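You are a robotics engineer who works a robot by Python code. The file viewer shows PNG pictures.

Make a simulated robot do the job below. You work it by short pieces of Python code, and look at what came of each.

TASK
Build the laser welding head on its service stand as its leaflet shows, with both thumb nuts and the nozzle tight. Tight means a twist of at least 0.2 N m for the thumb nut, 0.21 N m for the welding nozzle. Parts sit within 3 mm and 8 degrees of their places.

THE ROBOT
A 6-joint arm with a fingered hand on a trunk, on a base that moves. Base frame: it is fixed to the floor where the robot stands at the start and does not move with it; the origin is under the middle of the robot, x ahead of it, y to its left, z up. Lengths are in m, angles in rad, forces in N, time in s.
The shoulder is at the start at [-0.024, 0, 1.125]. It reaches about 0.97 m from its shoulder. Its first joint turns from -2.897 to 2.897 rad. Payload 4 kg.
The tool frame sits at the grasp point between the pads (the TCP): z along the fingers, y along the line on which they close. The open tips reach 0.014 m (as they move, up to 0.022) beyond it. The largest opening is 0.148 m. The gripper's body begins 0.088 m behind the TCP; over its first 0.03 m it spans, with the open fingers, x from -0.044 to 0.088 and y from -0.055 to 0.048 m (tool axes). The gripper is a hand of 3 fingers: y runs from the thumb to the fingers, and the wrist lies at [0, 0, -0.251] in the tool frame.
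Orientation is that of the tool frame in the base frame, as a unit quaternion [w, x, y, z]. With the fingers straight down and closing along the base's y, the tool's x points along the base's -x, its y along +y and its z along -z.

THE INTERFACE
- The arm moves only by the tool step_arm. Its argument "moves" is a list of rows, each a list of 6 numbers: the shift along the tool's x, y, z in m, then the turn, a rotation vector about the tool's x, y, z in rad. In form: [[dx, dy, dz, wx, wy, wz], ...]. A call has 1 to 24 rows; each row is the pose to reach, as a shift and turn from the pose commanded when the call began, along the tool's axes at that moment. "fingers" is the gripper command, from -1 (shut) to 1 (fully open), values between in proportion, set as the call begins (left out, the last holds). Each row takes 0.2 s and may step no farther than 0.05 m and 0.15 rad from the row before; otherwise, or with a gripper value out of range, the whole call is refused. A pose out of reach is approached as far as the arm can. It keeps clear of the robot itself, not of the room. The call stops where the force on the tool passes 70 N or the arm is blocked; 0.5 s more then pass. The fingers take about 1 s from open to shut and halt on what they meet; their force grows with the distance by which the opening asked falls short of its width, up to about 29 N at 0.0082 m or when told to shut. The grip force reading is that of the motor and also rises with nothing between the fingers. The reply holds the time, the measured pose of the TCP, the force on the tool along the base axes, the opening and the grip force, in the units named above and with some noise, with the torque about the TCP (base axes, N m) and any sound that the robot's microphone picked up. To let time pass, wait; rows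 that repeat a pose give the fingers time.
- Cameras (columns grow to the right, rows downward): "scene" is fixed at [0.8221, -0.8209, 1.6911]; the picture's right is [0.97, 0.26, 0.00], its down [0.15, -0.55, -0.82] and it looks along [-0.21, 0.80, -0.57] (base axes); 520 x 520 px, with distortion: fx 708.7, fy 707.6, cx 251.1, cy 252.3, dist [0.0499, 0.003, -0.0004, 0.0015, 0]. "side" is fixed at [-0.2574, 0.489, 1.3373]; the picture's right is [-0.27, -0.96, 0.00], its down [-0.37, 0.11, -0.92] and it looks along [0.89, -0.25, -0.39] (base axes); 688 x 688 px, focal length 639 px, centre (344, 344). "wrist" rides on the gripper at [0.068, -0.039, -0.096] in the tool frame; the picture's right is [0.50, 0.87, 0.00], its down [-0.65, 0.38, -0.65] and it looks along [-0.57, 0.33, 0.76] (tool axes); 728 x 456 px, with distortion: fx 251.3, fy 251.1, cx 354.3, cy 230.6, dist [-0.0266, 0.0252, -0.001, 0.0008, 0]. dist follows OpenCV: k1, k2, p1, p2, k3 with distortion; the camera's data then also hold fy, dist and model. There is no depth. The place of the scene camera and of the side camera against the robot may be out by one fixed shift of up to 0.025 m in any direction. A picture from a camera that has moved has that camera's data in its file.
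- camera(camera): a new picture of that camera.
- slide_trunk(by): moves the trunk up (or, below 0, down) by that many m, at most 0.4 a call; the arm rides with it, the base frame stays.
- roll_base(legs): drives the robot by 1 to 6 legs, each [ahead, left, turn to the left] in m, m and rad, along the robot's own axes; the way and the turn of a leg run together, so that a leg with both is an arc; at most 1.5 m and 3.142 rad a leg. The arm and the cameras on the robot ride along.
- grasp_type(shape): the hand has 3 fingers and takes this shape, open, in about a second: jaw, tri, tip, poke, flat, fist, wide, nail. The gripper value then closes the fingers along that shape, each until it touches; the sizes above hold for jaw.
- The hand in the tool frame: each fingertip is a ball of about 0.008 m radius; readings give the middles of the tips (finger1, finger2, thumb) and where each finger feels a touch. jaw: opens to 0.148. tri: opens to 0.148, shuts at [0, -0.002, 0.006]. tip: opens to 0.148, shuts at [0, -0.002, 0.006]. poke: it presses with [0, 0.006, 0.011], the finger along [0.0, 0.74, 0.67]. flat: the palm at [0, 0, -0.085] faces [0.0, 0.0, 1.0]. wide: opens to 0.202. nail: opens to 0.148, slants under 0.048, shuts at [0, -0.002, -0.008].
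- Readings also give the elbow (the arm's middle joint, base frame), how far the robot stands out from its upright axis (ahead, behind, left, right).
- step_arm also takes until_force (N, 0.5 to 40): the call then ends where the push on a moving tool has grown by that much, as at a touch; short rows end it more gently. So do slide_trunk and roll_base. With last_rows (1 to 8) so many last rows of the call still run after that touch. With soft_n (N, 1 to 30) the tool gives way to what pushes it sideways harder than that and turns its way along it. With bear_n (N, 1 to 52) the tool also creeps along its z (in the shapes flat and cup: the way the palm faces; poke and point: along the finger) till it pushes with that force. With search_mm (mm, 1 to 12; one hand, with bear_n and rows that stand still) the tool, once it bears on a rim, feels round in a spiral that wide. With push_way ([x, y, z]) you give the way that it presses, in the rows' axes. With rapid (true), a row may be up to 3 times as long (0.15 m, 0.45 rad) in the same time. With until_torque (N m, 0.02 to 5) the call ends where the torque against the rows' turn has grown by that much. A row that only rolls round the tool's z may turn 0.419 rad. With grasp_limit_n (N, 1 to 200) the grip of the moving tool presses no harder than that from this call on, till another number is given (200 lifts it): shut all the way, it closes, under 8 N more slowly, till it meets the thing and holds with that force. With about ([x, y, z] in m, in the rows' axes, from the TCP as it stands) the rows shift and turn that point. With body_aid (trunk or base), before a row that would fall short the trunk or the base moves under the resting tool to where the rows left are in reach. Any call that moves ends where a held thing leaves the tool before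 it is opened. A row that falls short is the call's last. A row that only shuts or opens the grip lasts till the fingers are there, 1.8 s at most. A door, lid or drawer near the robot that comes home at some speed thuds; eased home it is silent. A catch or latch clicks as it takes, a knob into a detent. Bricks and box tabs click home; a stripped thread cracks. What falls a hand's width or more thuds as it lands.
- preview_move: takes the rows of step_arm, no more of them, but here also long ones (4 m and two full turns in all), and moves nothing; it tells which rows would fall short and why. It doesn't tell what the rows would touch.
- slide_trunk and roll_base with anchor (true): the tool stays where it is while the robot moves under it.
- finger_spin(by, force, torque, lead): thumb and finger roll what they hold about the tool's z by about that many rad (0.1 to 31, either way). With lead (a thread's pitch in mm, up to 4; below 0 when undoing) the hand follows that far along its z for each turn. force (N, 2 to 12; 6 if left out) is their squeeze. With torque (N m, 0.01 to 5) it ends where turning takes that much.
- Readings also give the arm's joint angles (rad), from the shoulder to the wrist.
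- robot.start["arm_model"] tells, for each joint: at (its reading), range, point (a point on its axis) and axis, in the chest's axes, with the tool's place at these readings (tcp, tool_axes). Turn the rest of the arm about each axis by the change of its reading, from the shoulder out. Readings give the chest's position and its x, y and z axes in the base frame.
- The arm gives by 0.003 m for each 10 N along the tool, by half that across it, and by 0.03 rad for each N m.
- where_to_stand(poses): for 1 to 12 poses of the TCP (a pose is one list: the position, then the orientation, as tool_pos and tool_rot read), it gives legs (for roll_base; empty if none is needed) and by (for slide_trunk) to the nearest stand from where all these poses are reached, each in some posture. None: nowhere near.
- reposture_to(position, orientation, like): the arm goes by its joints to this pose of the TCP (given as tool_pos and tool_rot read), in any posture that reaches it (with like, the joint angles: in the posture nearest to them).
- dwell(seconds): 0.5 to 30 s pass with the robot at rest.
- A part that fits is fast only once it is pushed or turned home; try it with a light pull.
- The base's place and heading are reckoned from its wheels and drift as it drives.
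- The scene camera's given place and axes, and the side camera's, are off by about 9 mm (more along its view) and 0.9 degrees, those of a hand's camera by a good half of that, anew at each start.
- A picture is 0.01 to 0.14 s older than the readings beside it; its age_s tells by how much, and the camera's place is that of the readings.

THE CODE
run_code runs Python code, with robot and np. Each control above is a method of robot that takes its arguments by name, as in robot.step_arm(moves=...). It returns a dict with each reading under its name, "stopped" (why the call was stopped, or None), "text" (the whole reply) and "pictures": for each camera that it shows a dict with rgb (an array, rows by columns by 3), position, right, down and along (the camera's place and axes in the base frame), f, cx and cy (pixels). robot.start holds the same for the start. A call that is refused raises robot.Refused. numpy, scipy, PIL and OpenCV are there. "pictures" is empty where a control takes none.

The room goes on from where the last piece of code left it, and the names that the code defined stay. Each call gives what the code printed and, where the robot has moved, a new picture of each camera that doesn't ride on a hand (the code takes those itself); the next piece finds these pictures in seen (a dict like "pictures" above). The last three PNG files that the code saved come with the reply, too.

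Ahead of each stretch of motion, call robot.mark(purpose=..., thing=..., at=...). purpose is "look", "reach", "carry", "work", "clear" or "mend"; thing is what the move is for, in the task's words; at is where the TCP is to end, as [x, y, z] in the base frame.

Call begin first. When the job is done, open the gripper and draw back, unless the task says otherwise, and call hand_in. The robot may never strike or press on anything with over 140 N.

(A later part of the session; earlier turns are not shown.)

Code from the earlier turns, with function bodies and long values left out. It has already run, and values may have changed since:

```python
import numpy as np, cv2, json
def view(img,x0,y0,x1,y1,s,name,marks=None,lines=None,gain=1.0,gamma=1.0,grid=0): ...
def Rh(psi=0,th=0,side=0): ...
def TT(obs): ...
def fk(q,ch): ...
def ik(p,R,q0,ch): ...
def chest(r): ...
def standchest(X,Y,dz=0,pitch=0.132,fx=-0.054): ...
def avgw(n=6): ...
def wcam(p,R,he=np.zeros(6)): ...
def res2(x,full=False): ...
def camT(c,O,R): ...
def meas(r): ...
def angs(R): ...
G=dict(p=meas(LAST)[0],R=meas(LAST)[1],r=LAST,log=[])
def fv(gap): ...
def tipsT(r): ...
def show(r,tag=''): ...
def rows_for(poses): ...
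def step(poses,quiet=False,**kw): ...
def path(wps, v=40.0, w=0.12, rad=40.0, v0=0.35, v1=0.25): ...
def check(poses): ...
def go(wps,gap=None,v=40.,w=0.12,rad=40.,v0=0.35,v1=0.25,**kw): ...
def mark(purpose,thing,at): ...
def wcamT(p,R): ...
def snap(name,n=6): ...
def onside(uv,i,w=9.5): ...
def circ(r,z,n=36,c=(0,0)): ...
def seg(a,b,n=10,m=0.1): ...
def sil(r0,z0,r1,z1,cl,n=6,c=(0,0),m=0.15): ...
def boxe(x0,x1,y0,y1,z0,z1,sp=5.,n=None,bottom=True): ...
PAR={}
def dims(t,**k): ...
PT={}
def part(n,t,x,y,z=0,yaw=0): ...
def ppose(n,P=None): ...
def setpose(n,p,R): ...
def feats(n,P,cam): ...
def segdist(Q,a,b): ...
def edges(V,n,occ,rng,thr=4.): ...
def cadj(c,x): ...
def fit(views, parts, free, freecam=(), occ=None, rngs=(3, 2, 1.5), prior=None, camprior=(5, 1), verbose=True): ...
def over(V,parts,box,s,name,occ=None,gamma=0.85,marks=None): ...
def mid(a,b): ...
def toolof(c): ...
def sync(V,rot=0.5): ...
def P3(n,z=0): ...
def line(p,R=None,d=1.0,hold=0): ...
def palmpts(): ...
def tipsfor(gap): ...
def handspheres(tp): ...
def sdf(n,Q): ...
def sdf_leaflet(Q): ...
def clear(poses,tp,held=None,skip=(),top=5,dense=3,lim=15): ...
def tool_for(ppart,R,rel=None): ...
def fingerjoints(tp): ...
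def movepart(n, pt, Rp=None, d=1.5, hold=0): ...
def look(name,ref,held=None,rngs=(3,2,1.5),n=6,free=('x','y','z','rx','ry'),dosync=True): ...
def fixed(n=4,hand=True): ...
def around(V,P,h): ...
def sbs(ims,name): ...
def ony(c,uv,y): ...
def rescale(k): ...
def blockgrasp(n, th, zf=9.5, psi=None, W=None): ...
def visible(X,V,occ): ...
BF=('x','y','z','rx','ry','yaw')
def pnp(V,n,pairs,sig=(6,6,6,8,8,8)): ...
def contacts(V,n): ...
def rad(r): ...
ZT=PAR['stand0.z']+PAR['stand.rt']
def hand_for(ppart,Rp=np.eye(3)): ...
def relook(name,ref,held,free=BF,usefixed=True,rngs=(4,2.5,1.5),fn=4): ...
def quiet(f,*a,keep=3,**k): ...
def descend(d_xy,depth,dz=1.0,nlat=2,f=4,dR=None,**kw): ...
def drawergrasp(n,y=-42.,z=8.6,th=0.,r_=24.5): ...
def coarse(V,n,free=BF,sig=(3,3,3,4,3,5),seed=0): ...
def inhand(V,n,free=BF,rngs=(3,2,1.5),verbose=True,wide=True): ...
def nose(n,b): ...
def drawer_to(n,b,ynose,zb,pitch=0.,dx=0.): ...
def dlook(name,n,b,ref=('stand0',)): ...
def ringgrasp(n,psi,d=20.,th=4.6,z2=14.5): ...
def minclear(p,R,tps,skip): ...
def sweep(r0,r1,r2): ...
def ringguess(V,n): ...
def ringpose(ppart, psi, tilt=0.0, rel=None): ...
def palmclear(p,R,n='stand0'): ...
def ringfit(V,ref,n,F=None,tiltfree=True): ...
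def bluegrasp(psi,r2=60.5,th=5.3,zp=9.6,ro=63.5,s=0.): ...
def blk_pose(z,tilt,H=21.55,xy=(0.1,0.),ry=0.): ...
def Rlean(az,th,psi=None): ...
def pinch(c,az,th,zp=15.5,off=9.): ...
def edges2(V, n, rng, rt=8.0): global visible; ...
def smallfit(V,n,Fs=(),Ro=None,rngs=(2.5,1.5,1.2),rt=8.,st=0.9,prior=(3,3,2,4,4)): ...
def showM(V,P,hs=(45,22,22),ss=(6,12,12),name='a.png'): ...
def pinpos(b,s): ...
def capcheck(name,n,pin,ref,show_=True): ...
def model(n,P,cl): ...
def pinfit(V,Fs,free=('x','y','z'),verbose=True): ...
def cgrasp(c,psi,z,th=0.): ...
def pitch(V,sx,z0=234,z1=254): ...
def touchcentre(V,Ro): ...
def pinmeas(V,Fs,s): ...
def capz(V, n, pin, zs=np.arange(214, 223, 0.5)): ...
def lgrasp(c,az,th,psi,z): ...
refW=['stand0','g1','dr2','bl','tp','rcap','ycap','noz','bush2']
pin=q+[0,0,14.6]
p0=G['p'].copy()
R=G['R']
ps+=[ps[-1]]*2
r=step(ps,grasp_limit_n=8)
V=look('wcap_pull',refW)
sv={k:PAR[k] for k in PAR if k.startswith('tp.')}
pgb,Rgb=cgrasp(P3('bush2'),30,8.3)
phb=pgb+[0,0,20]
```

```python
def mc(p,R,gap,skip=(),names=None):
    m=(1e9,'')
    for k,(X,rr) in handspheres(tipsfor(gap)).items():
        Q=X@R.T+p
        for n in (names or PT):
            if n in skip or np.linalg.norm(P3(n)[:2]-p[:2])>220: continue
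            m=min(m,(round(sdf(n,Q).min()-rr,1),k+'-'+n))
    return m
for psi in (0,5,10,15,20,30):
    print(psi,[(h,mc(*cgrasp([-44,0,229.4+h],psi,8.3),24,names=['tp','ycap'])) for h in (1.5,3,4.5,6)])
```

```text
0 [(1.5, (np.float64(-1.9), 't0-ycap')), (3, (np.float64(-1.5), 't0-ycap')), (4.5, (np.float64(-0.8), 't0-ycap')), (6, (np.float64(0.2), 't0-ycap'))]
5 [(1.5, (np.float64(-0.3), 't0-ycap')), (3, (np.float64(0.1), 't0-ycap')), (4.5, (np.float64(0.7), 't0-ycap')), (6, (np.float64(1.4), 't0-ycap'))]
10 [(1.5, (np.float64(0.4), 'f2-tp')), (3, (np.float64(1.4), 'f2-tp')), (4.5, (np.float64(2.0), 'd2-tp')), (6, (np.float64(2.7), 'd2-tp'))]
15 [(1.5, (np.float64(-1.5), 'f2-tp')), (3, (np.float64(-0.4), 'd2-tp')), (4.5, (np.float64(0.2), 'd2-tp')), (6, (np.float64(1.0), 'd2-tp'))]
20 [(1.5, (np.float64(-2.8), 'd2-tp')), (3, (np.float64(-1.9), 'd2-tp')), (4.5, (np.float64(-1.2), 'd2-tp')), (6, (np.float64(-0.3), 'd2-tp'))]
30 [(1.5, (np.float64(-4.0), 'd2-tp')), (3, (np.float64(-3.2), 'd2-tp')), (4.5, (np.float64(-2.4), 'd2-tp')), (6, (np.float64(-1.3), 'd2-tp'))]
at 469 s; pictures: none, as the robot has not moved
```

```python
pgb,Rgb=cgrasp(P3('bush2'),9,8.3); phb=pgb+[0,0,20]
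p0=G['p'].copy(); R=G['R']
mark('clear','white cap',p0+[0,0,45])
r=step([(p0+[-0.4,0.3,-z],R) for z in (2,4,5.5,6)])
p0=G['p'].copy()
r=step([(p0+[0.6,0,0],R)]*5,fingers=fv(20),grasp_limit_n=200); print(rad(r))
```

```text
t 470.5 p [ 73.6  -0.1 232.4] ang [29.73  3.47 -6.2 ] cmd [ 71.8   0.3 231.7] F [-1.7 -1.6 -0.6] M [-0.02  0.01 -0.01] gap 13.0 ff 8.0 stop None {'touch': [[0.0063, 0.0054, 0.0041], [-0.0083, 0.0081, 0.0061], [-0.0007, -0.0106, 0.0038]], "joints allow a turn about the tool's z of": [4.712, -1.047]}
 t 472.0 p [ 73.7   0.3 232.6] ang [29.73  3.47 -6.2 ] cmd [ 72.4   0.3 231.7] F [1.8 0.9 0.1] M [0.03 0.01 0.  ] gap 18.9 ff 0.0 stop None {'mean force': [0.83, -1.25, -0.01], 'touch': [[0.0135, 0.0159, 0.0061], [-0.0123, 0.0138, 0.0062], [-0.0017, -0.0092, 0.0045]], "joints allow a turn about the tool's z of": [4.712, -1.047]}
[[13.7, 1.2, 4.1], [14.3, -2.5, 4.0], [15.1, 0.4, 4.9]]
at 472 s; pictures: scene, side
```

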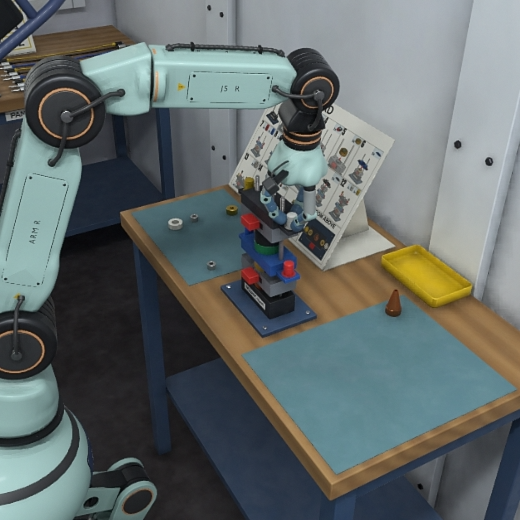

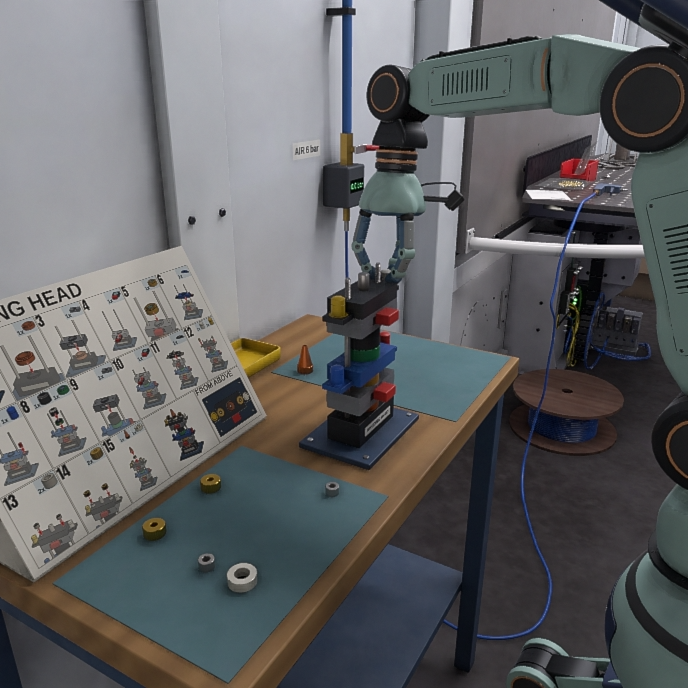

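```python
p0=G['p'].copy(); R=G['R']
ps=[(p0+[1.0,0,0.7],R),(p0+[1.6,0,2.5],R),(p0+[1.6,0,5],R),(p0+[1.4,0,8],R),(p0+[1,0,12],R),(p0+[1,0,16],R)]
r=step(ps,until_force=4); print(rad(r))
V=look('wcap_rel',refW); G['F']=fixed(6)
fit([(V,refW)]+[(F,['tp']) for F in G['F']],None,['tp.'+a for a in BF],freecam=[0],rngs=(3,2,1.5),camprior=(2,0.4)); sync(V)
```

```text
t 473.7 p [ 75.1  -1.3 247.6] ang [29.73  3.47 -6.2 ] cmd [ 73.4   0.3 247.7] F [ 0.9 -0.3  0.2] M [ 0.02  0.02 -0.02] gap 18.1 ff 0.1 stop None {"joints allow a turn about the tool's z of": [4.712, -1.047]}
[[12.4, 0.6, 3.6], [14.3, -2.5, 4.0], [15.1, 0.4, 4.9]]
wcap_rel meas [ 75.1  -1.3 247.6] [29.73  3.47 -6.2 ] from cam [ 76.    0.  247.2] [29.67  3.52 -6.32] cmd [ 73.4   0.3 247.7] [29.9   3.44 -6.29]
n 469 med 0.25 
  cam 0 [ 1.34 -0.52  1.66  0.11 -0.03  0.17] [0.17 0.15 0.18 0.03 0.04 0.04]
vision [ 75.48  -0.57 249.36] [29.94  3.56 -6.19] minus meas [0.34 0.71 1.74] minus cmd [ 2.06 -0.83  1.64]
n 740 med 0.17 tp.x=0.29(0.17) tp.y=0.13(0.13) tp.z=207.89(0.12) tp.rx=-0.17(0.25) tp.ry=-0.02(0.13) tp.yaw=1.07(0.12)
  cam 0 [ 0.03  0.16  0.26 -0.02 -0.03  0.04] [0.18 0.14 0.19 0.03 0.04 0.04]
vision [ 75.51  -0.47 249.59] [29.98  3.53 -6.17] minus meas [0.37 0.81 1.96] minus cmd [ 2.09 -0.73  1.86]
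at 474 s; pictures: scene, side
```

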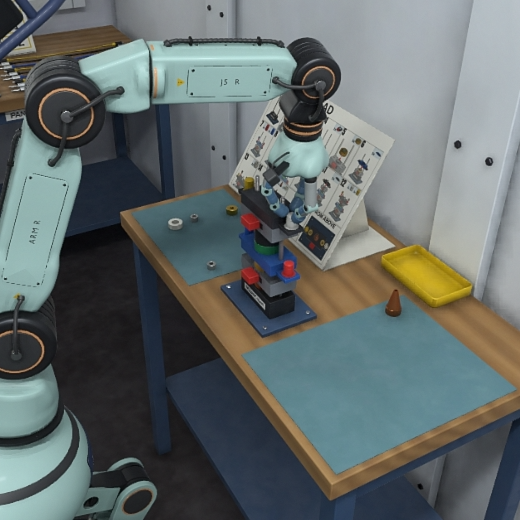

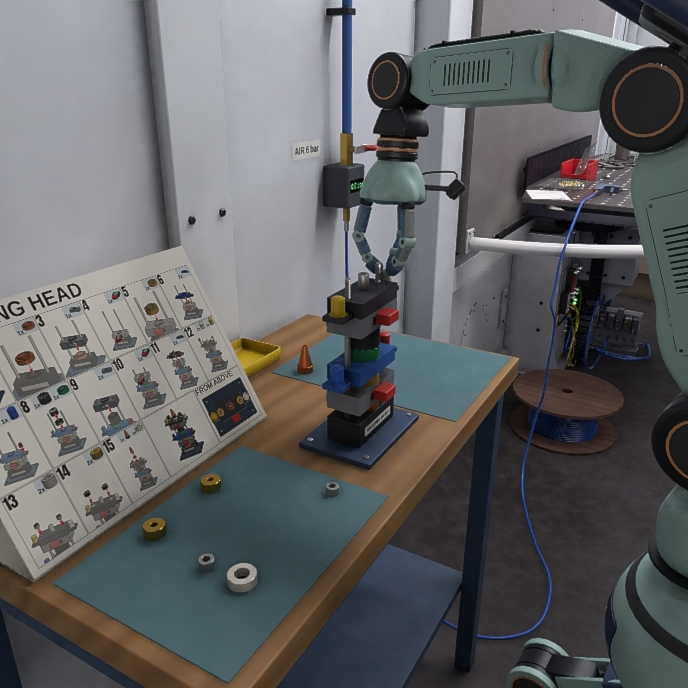

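```python
mark('reach','bushing',pgb)
wps=[(G['p']+[1,-3,40],G['R']),(np.array([-40,-30,295.]),Rh(18,0)),(np.array([-175,-50,262.]),Rgb),(phb+[-10,-4,80],Rgb),(phb+[-1,0,22],Rgb),(phb,Rgb)]
print(clear(path(wps),30,top=6,lim=25))
r=go(wps,gap=30,v0=0.3)
V=look('bush2_h',['stand0','g2','dr1','nut2','bush2','nut1','bush1','wr'])
over(V,['bush2','nut2','stand0'],(120,0,620,456),2,'a.png')
view(V['img'],*around(V,P3('bush2')+[0,0,6],35),12,'b.png')
```

```text
t1-bush2 13.6@15; t0-bush2 13.6@15; t2-bush2 13.6@15; t1-stand0 14.7@0; t1-wcap 14.9@0; t2-wcap 15.1@0
 t 477.3 p [-154.9  -43.9   34.3] ang [ 9.24 -0.08  0.09] cmd [-157.3  -43.4   34.3] F [ 0.4 -0.8  0.2] M [0.02 0.01 0.  ] gap 29.8 ff 0.1 stop None {"joints allow a turn about the tool's z of": [3.665, -2.269]}
bush2_h meas [-154.9  -43.9   34.3] [ 9.24 -0.08  0.09] from cam [-156.2  -43.1   33.6] [ 9.23  0.01 -0.01] cmd [-157.3  -43.4   34.3] [9. 0. 0.]
n 209 med 0.31 
  cam 0 [ 1.67 -1.19  0.23  0.18  0.14  0.29] [0.22 0.15 0.29 0.07 0.07 0.04]
vision [-155.53  -44.39   34.65] [ 9.45  0.17 -0.08] minus meas [-0.58 -0.49  0.32] minus cmd [ 1.81 -0.99  0.35]
at 477 s; pictures: scene, side, a.png, b.png
```

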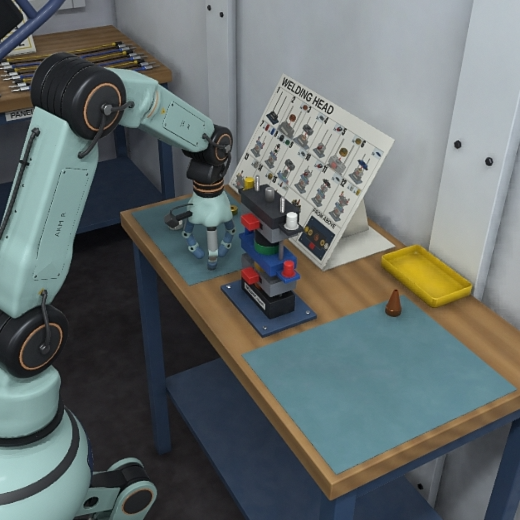

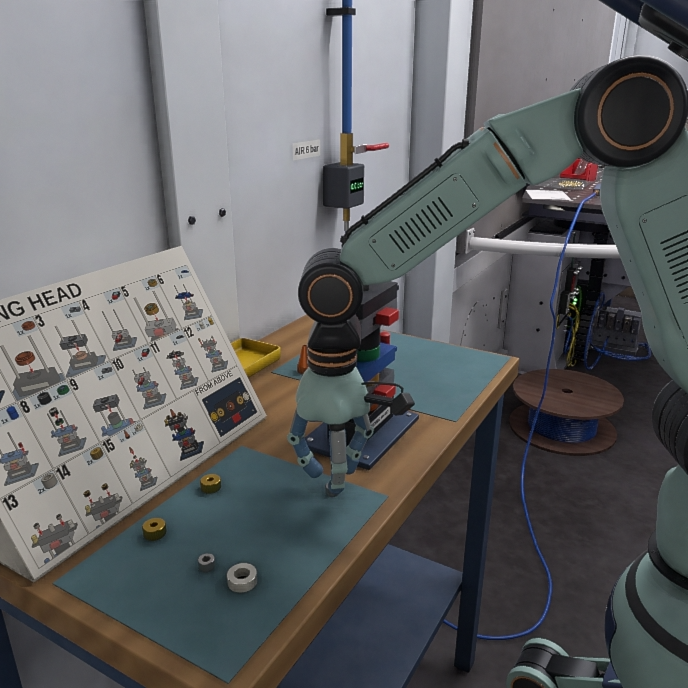

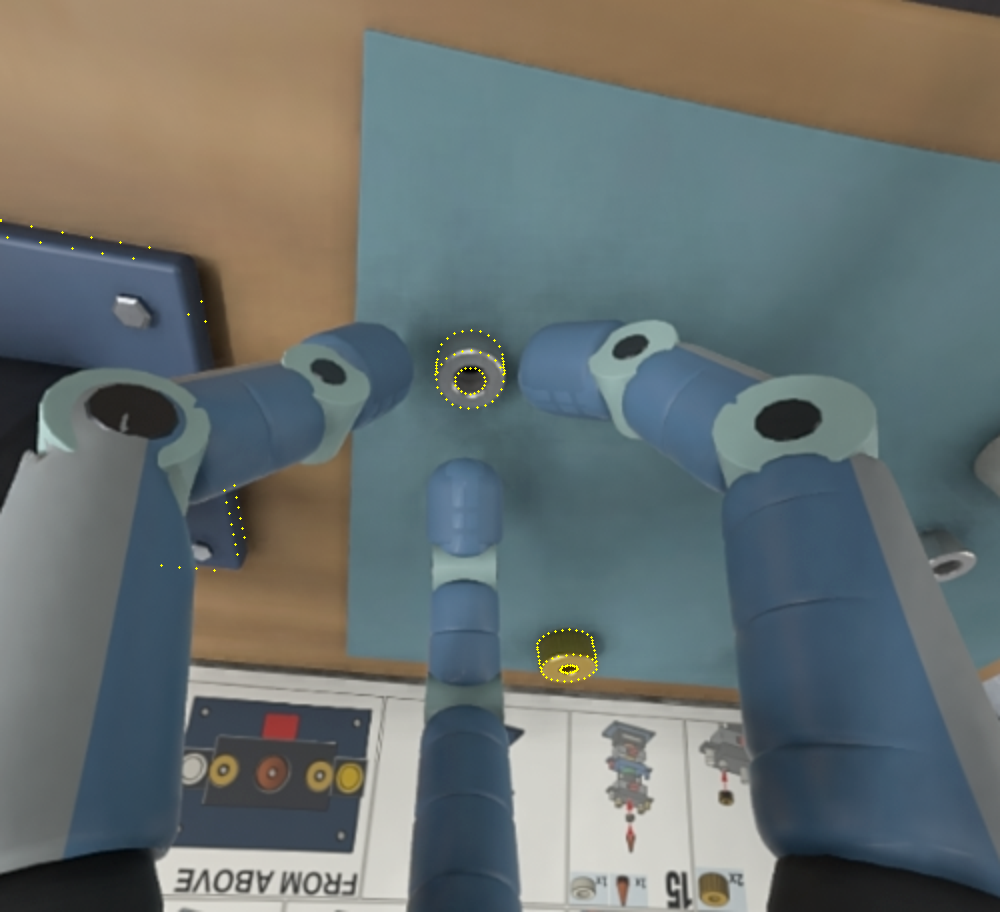

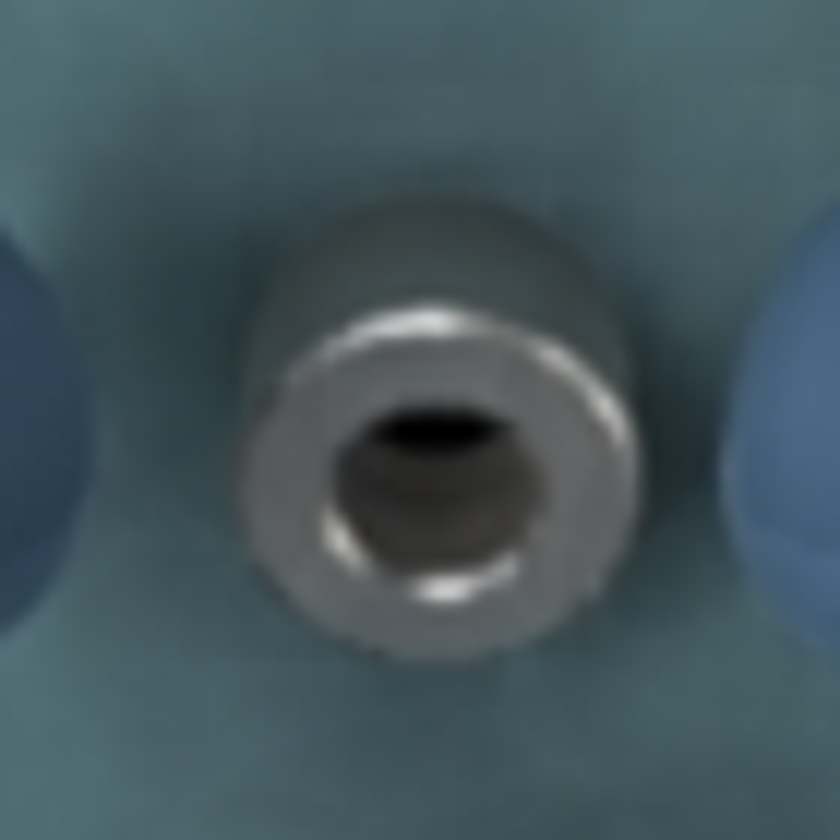

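```python
p0=G['p'].copy(); tg=pgb+[0.3,-0.2,0]
ps=path([(tg+[0,0,3.5],Rgb)],v=8,v1=0.4); ps+=[(tg+[0,0,3.5-k*0.8],Rgb) for k in range(1,7)]
r=step(ps,until_force=2.0); print(rad(r))
V=look('bush2_g',['stand0','nut2','bush2','bush1'])
print('off',(G['p']-pgb).round(2)); contacts(V,'bush2')
```

```text
t 479.8 p [-159.3  -41.8   12.9] ang [8.66 0.01 0.16] cmd [-159.3  -41.8   12.9] F [-0.1  0.4  0.4] M [ 0.01 -0.01  0.  ] gap 29.8 ff 0.1 stop stopped in row 10: the force on the tool changed by as much as was asked; the commanded pose now lies on the row's line, as far along as the tool got {'touch': [None, None, [0.0011, -0.0253, 0.015]], "joints allow a turn about the tool's z of": [3.665, -2.269], 'stopped in row 10': "the force on the tool changed by as much as was asked; the commanded pose now lies on the row's line, as far along as the tool got"}
[[23.4, -0.9, 5.8], [23.4, -0.2, 6.2], [22.8, -0.4, 6.2]]
bush2_g meas [-159.3  -41.8   12.9] [8.66 0.01 0.16] from cam [-160.9  -41.3   12.9] [8.63 0.11 0.  ] cmd [-159.3  -41.8   12.9] [8.66 0.01 0.16]
n 157 med 0.28 
  cam 0 [ 0.79 -1.29  1.96 -0.05  0.21  0.41] [0.28 0.17 0.38 0.12 0.11 0.05]
vision [-159.65  -43.12   14.85] [ 9.05  0.02 -0.11] minus meas [-0.37 -1.36  1.92] minus cmd [-0.37 -1.36  1.92]
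off [-2.31  0.28  0.55]
tips in part [[-19.9, -15.2, 9.1], [-6.2, 23.4, 8.7], [19.1, -7.5, 8.6]] touch [None, None, [20.9, -9.8, -0.2]]
at 480 s; pictures: scene, side
```

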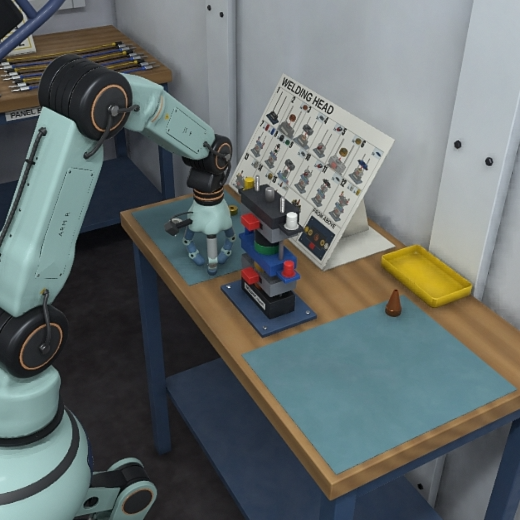

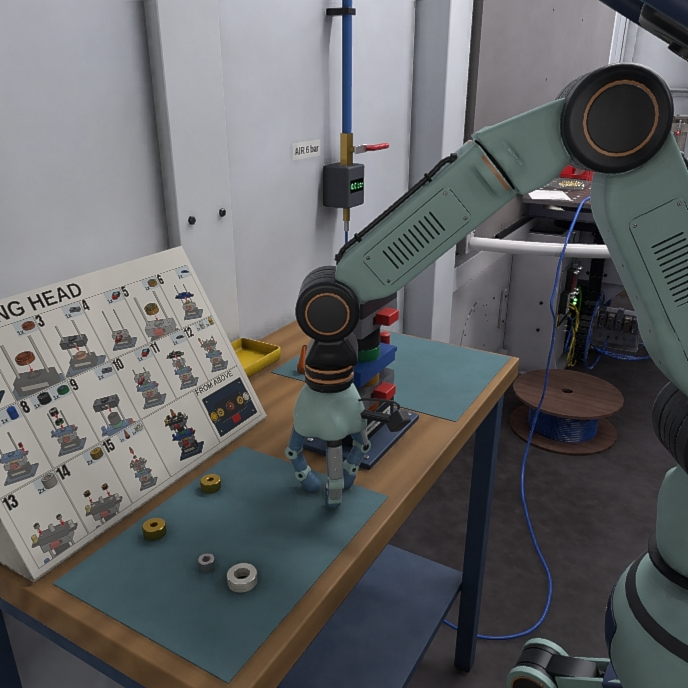

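```python
p0=G['p'].copy(); R=G['R']
ps=[(p0+[1.8,-0.2,0.0],R),(p0+[1.8,-0.2,-0.5],R)]+[(p0+[1.8,-0.2,-1.1],R)]*3
r=step(ps,fingers=fv(11),grasp_limit_n=6); print(rad(r))
V=look('bush2_c',['stand0','nut2','bush1']); G['F']=fixed(4)
c,T=touchcentre(V,9.2); print(c); setpose('bush2',np.r_[c,0.],np.eye(3))
smallfit(V,'bush2',[],prior=(2,2,0.7,4,4)); contacts(V,'bush2'); showM(V,P3('bush2')+[0,0,6],hs=(40,),ss=(10,))
```

```text
t 481.2 p [-156.3  -41.7   14.1] ang [8.66 0.01 0.16] cmd [-157.9  -43.3   13.7] F [0.8 0.9 1.5] M [-0.02 -0.01  0.01] gap 13.9 ff 4.9 stop None {'mean force': [0.18, 0.06, 0.83], 'touch': [[0.0082, 0.004, 0.0052], [-0.0075, 0.0057, 0.0055], [0.0002, -0.0091, 0.0078]], "joints allow a turn about the tool's z of": [3.665, -2.269]}
[[15.5, -0.1, 4.0], [15.2, 0.3, 4.9], [13.0, -0.5, 5.6]]
bush2_c meas [-156.3  -41.7   14.1] [8.66 0.01 0.16] from cam [-157.5  -41.7   14.1] [8.68 0.09 0.09] cmd [-157.9  -43.3   13.7] [ 8.85  0.03 -0.  ]
n 95 med 0.23 
  cam 0 [-1.05 -0.68  0.56 -0.    0.04 -0.09] [0.71 0.39 0.78 0.24 0.15 0.14]
vision [-158.48  -43.34   14.44] [8.64 0.05 0.04] minus meas [-2.16 -1.62  0.32] minus cmd [-0.63 -0.02  0.7 ]
[-158.5236  -43.143 ]
bush2 pts [25] [-159.44  -43.04    0.25   -0.94   -0.3 ] sd [0.67 0.7  0.69 2.19 3.34] rel [-0.91  0.43 14.2 ]
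tips in part [[-11.1, -10.2, 10.1], [-0.9, 14.6, 9.6], [13.3, -4.7, 8.5]] touch [[-5.7, -6.6, 8.9], [-1.6, 8.6, 8.9], [9.4, -3.9, 6.3]]
at 481 s; pictures: scene, side, a.png
```

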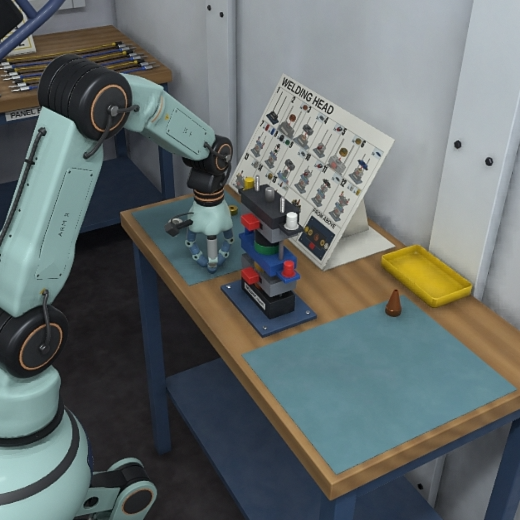

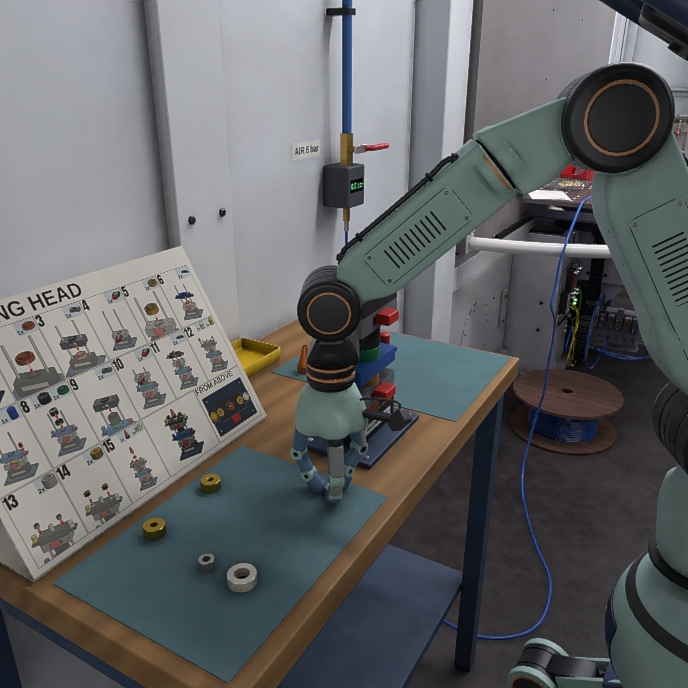

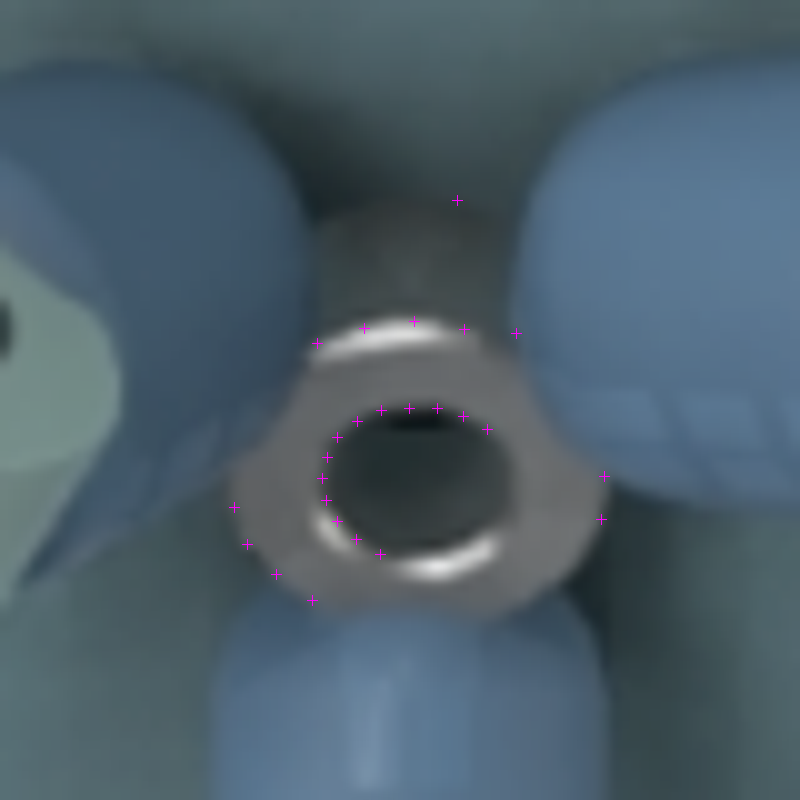

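```python
PAR['bush.Ri']=4.65
smallfit(V,'bush2',[],prior=(2,2,0.7,3,3))
rodL=np.array([-44.,0,ZT]); rodR=np.array([44.,0,ZT])
G['rel']=(G['rel'][0],G['R'].T@np.eye(3))
ph,Rhh=hand_for(rodL+[0,0,6],np.eye(3)); print(ph,angs(Rhh))
mark('carry','bushing',ph+[0,0,-33])
r=step([(G['p']+[0,0,z],G['R']) for z in (2,6,13,21)],fingers=fv(10),grasp_limit_n=7); print(rad(r))
assert sum(t is not None for t in r.get('touch',[]))==3
wps=[(np.array([-168,-42,120.]),Rhh),(np.array([-160,-32,270.]),Rhh),(ph+[-28,-8,22],Rhh),(ph,Rhh)]
ps=path(wps,v=35,rad=35); tp=np.array(G['r']['fingertips'])*1000
print(len(ps),clear(ps[1:],tp,held='bush2',top=8,lim=25))
r=go(wps,v=35,rad=35,v0=0.4,v1=0.2); print(rad(r))
refB=['stand0','g1','dr2','bl','tp','ycap','wcap','nut2','nut1','bush1','wr']
V=look('bush2_hov',refB); G['F']=fixed(6)
p,R=toolof(V['cam']); setpose('bush2',p+R@G['rel'][0],R@G['rel'][1])
smallfit(V,'bush2',G['F'],prior=(1,1,1,3,3),rngs=(3,2,1.5,1.2)); showM(V,P3('bush2')+[0,0,0]); contacts(V,'bush2')
```

```text
bush2 pts [37] [-160.24  -42.71    0.01   -1.62    1.29] sd [0.28 0.59 0.6  1.19 1.39] rel [-1.65  0.87 14.43]
[-42.2464  -0.6284 278.6037] [8.69 0.05 0.06]
 t 482.4 p [-157.   -41.7   33.8] ang [8.66 0.01 0.16] cmd [-158.5  -43.3   35.4] F [0.1 0.7 0. ] M [ 0.01 -0.01  0.02] gap 13.7 ff 5.0 stop None {'touch': [[0.0074, 0.0036, 0.0058], [-0.0082, 0.0045, 0.0065], [-0.0003, -0.0084, 0.0059]], "joints allow a turn about the tool's z of": [3.665, -2.269]}
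[[16.1, 0.5, 5.9], [15.2, 0.3, 4.9], [13.0, -0.5, 5.6]]
13 HELD-stand0 8.4@11; t0-stand0 10.4@11; t2-stand0 10.5@11; t1-stand0 10.8@11; d2-stand0 18.2@11; d0-stand0 18.2@11; d1-stand0 18.3@11; t2-tp 22.5@11
 t 485.4 p [-39.5   3.1 275.8] ang [ 8.66 -0.08  0.09] cmd [-42.2  -0.6 278.6] F [ 0.9 -0.3  0.1] M [ 0.02 -0.04 -0.01] gap 13.7 ff 5.2 stop None {'touch': [[0.0077, 0.0039, 0.0042], [-0.0089, 0.0047, 0.0058], [-0.0011, -0.0084, 0.0063]], "joints allow a turn about the tool's z of": [4.014, -1.92]}
[[14.5, -0.7, 4.9], [16.4, 0.7, 6.3], [13.0, -0.5, 5.6]]
bush2_hov meas [-39.5   3.1 275.8] [ 8.66 -0.08  0.09] from cam [-40.3   4.1 275.8] [8.7  0.04 0.01] cmd [-42.2  -0.6 278.6] [8.69 0.05 0.06]
n 641 med 0.24 
  cam 0 [0.38 0.68 0.52 0.04 0.04 0.2 ] [0.11 0.1  0.11 0.02 0.02 0.02]
vision [-41.22   1.78 278.06] [8.88 0.05 0.02] minus meas [-1.75 -1.34  2.24] minus cmd [ 1.02  2.41 -0.54]
bush2 pts [36, 8, 24] [-42.55   2.81 263.53  -0.49   0.89] sd [0.26 0.31 0.21 1.1  1.33] rel [-1.16  1.21 14.53]
tips in part [[-9.7, -10.7, 9.4], [-0.6, 15.2, 8.4], [13.5, -5.4, 9.1]] touch [[-5.3, -6.9, 10.2], [0.0, 8.9, 8.8], [9.4, -3.1, 8.4]]
at 485 s; pictures: scene, side, a.png
```

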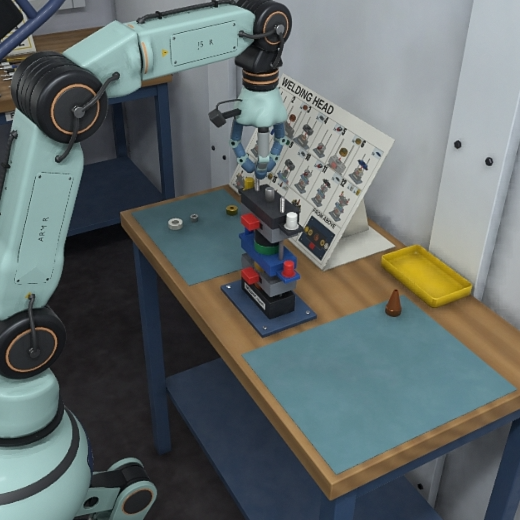

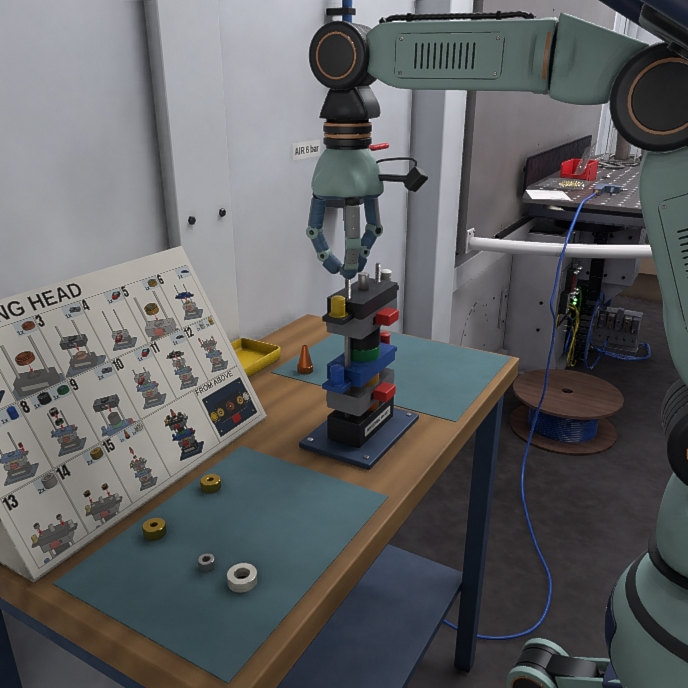

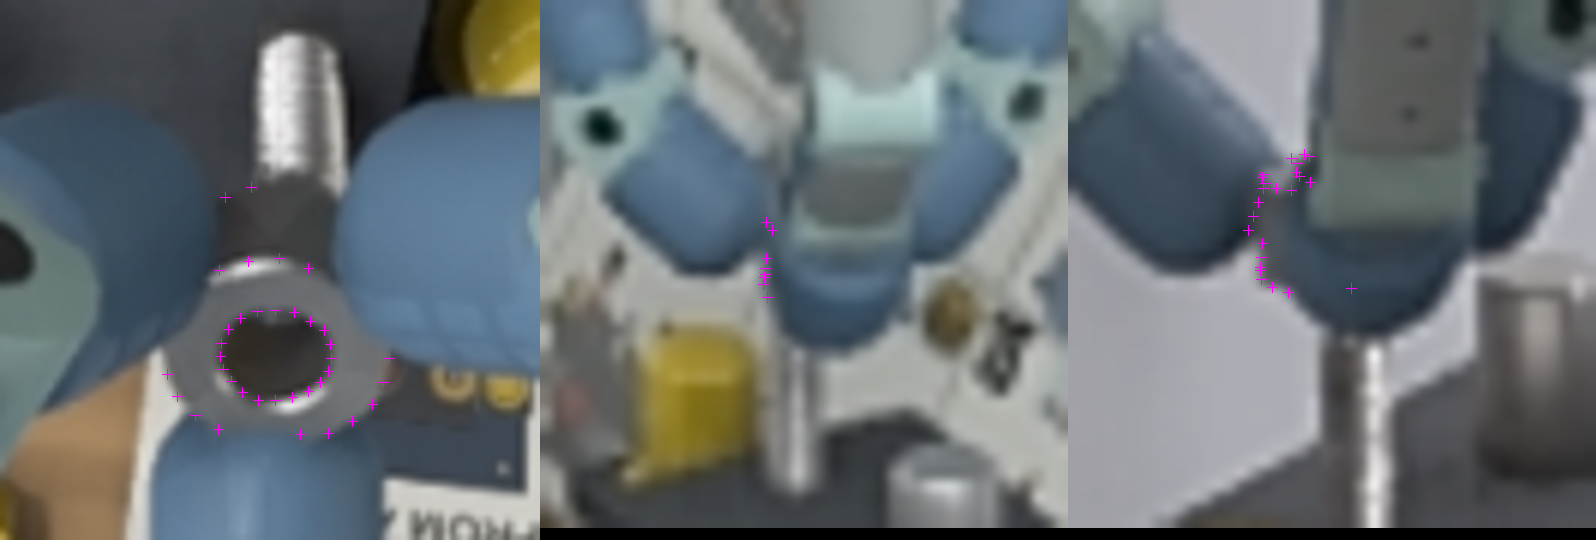

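```python
pp,Rp=ppose('bush2'); tgt=pp+(rodL-pp)*[0.8,0.8,0]; tgt[2]=ZT+2.0
r=step(movepart('bush2',tgt,None,d=2.0,hold=1),until_force=3)
V=capcheck('bush2_h2','bush2',rodL,refB)
```

```text
t 486.3 p [-42.5  -1.4 273.4] ang [8.66 0.01 0.16] cmd [-42.4  -0.5 274.7] F [ 0.3  0.4 -1.3] M [-0.02 -0.01 -0.01] gap 13.6 ff 4.8 stop None {'touch': [[0.0084, 0.0038, 0.0059], [-0.0086, 0.0037, 0.0062], [-0.0008, -0.0082, 0.0063]], "joints allow a turn about the tool's z of": [4.014, -1.92]}
bush2_h2 meas [-42.5  -1.4 273.4] [8.66 0.01 0.16] from cam [-44.1   0.2 272.6] [8.69 0.02 0.05] cmd [-42.4  -0.5 274.7] [8.78 0.03 0.03]
n 618 med 0.25 
  cam 0 [-0.36 -1.04  0.76  0.14 -0.05  0.17] [0.11 0.1  0.1  0.02 0.02 0.02]
vision [-43.24  -1.36 274.96] [8.88 0.15 0.15] minus meas [-0.78  0.02  1.53] minus cmd [-0.86 -0.89  0.25]
bush2 pts [37, 9, 21] [-44.53  -0.07 260.21  -0.54   0.54] sd [0.22 0.24 0.21 0.85 1.11] rel [-1.11  1.43 14.75]
off [-0.53 -0.07  2.04] palm 101.8
at 486 s; pictures: scene, side, a.png
```

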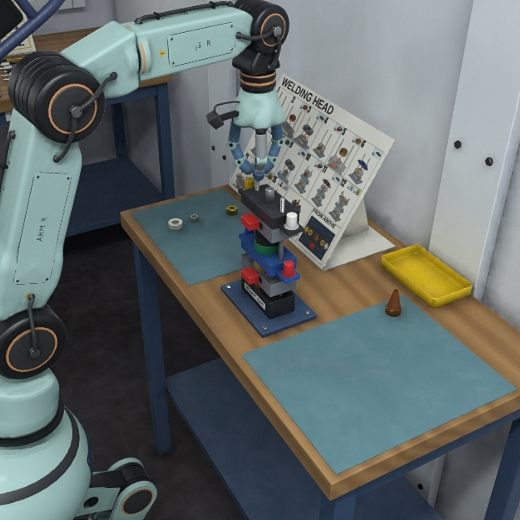

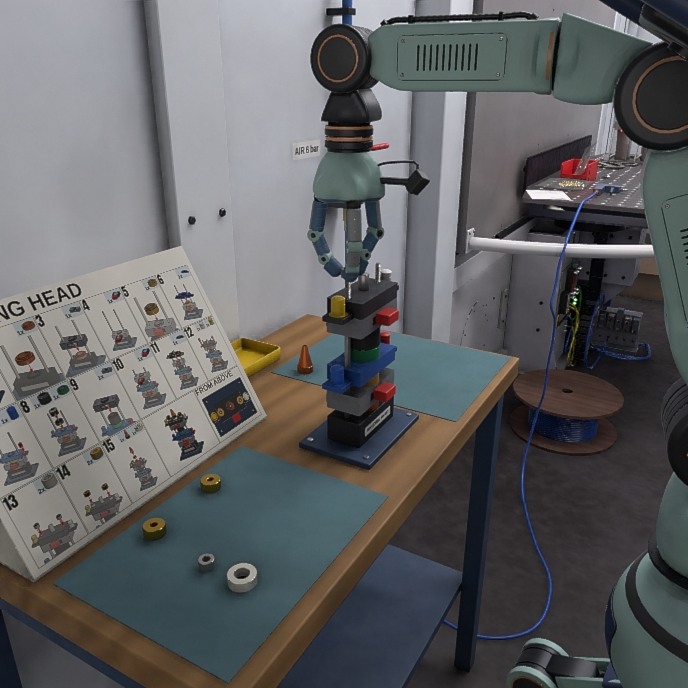

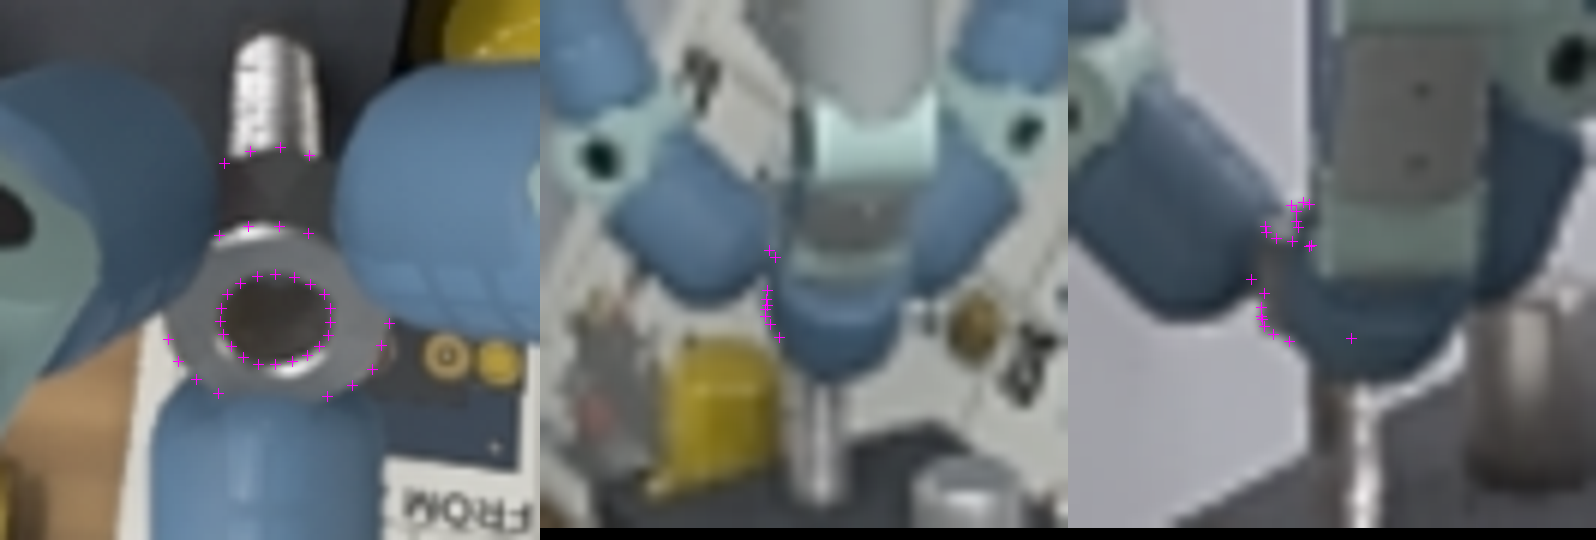

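```python
p0=G['p'].copy(); R=G['R']; d=np.array([0.3,0.1,0])
zs=[0.6,1.5,2.5,3.5,4.5,6,8,11,14.5,18,21.5,24.5,26.5,28,29]
r=step([(p0+d+[0,0,-z],R) for z in zs],until_force=2.5); print(rad(r))
V=capcheck('bush2_d','bush2',np.array([-44,0,229.4]),refB); contacts(V,'bush2')
```

```text
t 489.6 p [-42.2  -1.9 244.4] ang [8.66 0.01 0.16] cmd [-42.9  -1.3 246. ] F [-0.4  0.3 -0.7] M [ 0.05 -0.01  0.03] gap 13.2 ff 4.6 stop None {'touch': [[0.0073, 0.0038, 0.0059], [-0.0077, 0.0036, 0.0063], [-0.0002, -0.0077, 0.006]], "joints allow a turn about the tool's z of": [4.014, -1.92]}
[[15.1, 0.1, 5.1], [15.9, -0.6, 5.9], [13.0, -0.5, 5.6]]
bush2_d meas [-42.2  -1.9 244.4] [8.66 0.01 0.16] from cam [-42.3  -0.7 243.4] [8.64 0.06 0.  ] cmd [-42.9  -1.3 246. ] [8.79 0.08 0.12]
n 488 med 0.22 
  cam 0 [-0.3  -0.49  1.09  0.06 -0.09  0.17] [0.15 0.1  0.1  0.02 0.02 0.02]
vision [-43.04  -1.68 246.28] [8.87 0.1  0.19] minus meas [-0.8   0.18  1.86] minus cmd [-0.1  -0.42  0.33]
bush2 pts [30, 8, 14] [-44.52  -0.45 231.11  -1.34   2.65] sd [0.34 0.34 0.35 1.13 1.71] rel [-1.32  1.42 15.17]
off [-0.52 -0.45  1.71] palm 73.1
tips in part [[-10.8, -10.8, 9.3], [-2.0, 14.2, 9.5], [13.3, -5.7, 10.1]] touch [[-5.1, -6.9, 8.9], [0.5, 7.1, 9.1], [8.3, -4.1, 9.5]]
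at 490 s; pictures: scene, side, a.png
```

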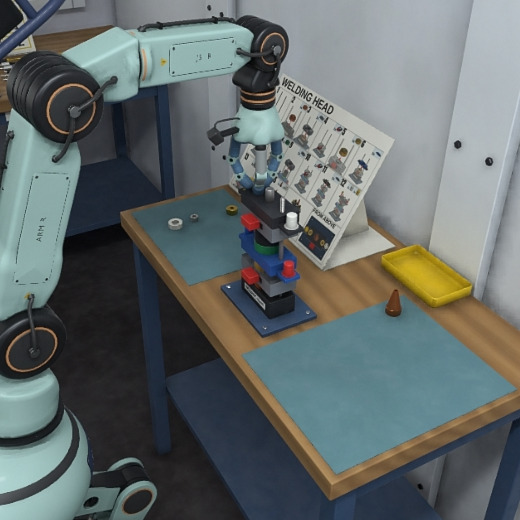

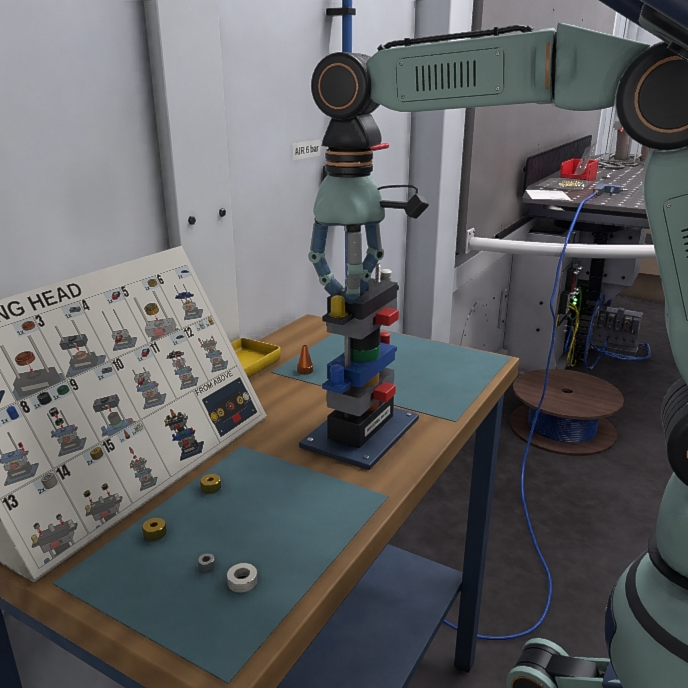

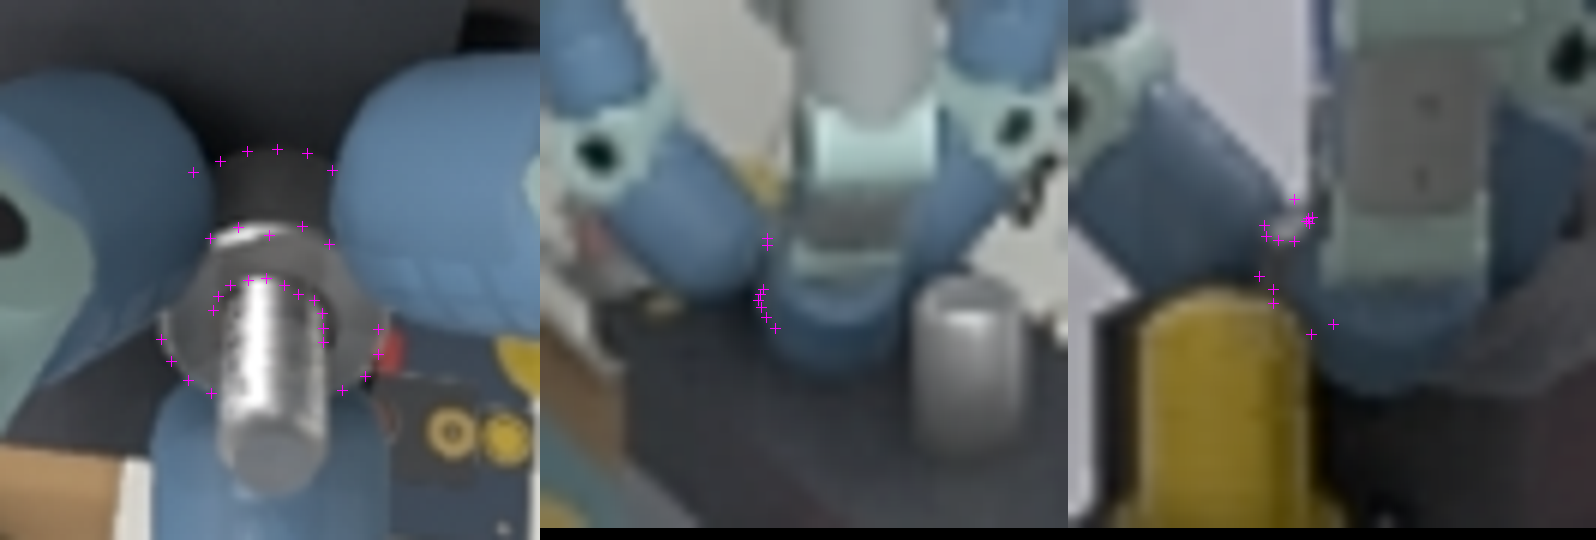

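```python
p0=G['p'].copy(); R=G['R']
mark('clear','bushing',p0+[0,0,38])
r=step([(p0+[-0.5,0.5,-0.6],R)]*4,fingers=fv(23),grasp_limit_n=200); print(rad(r)); G.pop('rel',None)
assert min(x[0] for x in rad(r))>17.3
setpose('bush2',[-44.3,0,229.4],np.eye(3))
r=go([(G['p']+[0,0,38],R)],v=18,v0=0.25,v1=0.8)
pgb,Rgb=cgrasp(P3('bush1'),-9,8.3); phb=pgb+[0,0,20]
mark('reach','bushing',pgb)
wps=[(np.array([-130,-5,290.]),Rh(3,0)),(phb+[30,-3,120],Rgb),(phb+[1,0,22],Rgb),(phb,Rgb)]
print(clear(path(wps),30,top=6,lim=25), '|',clear([(phb,Rgb),(pgb,Rgb)],30,top=8))
r=go(wps,gap=30,v0=0.6)
V=look('bush1_h',['nut2','nut1','bush1','wr'])
over(V,['bush1','nut2','nut1','wr'],(120,0,620,456),2,'a.png')
G['F']=fixed(6,hand=False); smallfit(dict(V,r=dict(touch=[])),'bush2',G['F'],prior=(1,1,3,2,2)) if False else None
ims=[view(F['img'],*around(F,[-44,0,240],h),s,None,gamma=0.7) for F,h,s in zip(G['F'],(30,30),(9,9))]; sbs(ims,'b.png')
```

```text
t 491.2 p [-43.    0.6 244.2] ang [8.66 0.01 0.16] cmd [-43.5  -1.2 245.7] F [-0.1  0.8  0. ] M [-0.02  0.02  0.01] gap 21.3 ff 0.1 stop None {'mean force': [-0.69, 0.42, -0.07], "joints allow a turn about the tool's z of": [4.014, -1.92]}
[[19.1, -1.1, 5.3], [20.0, -0.0, 5.4], [19.5, -0.6, 5.7]]
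 t 492.4 p [-42.1  -0.9 284.3] ang [8.66 0.17 0.15] cmd [-43.5  -1.2 283.7] F [-0.1 -0.   0.3] M [ 0.01 -0.01 -0.01] gap 21.3 ff 0.1 stop None {"joints allow a turn about the tool's z of": [4.014, -1.92]}
t2-bush1 13.6@13; t1-bush1 13.6@13; t0-bush1 13.6@13; t2-stand0 14.2@0; t2-wr 19.2@13; t0-mat 20.3@13 | t0-mat 0.3@1; t1-mat 0.3@1; t2-mat 0.3@1; t2-bush1 5.4@1; t1-bush1 5.4@1; t0-bush1 5.4@1; d0-mat 6.4@1; d1-mat 6.4@1
 t 495.4 p [-348.8    7.4   32.2] ang [-8.8  -0.39 -0.25] cmd [-346.7    6.1   34.3] F [ 0.2 -0.4 -0.1] M [0.01 0.   0.  ] gap 28.4 ff 0.1 stop None {"joints allow a turn about the tool's z of": [3.142, -2.793]}
bush1_h meas [-348.8    7.4   32.2] [-8.8  -0.39 -0.25] from cam [-349.4    8.6   32.5] [-8.77 -0.38 -0.31] cmd [-346.7    6.1   34.3] [-9.  0.  0.]
n 101 med 0.24 
  cam 0 [ 0.82  0.59 -0.22 -0.29  0.18  0.56] [0.54 0.54 0.66 0.28 0.26 0.06]
vision [-347.78    7.06   32.93] [-8.3  -0.57 -0.32] minus meas [ 1.05 -0.35  0.7 ] minus cmd [-1.11  0.99 -1.37]
at 495 s; pictures: scene, side, a.png, b.png
```

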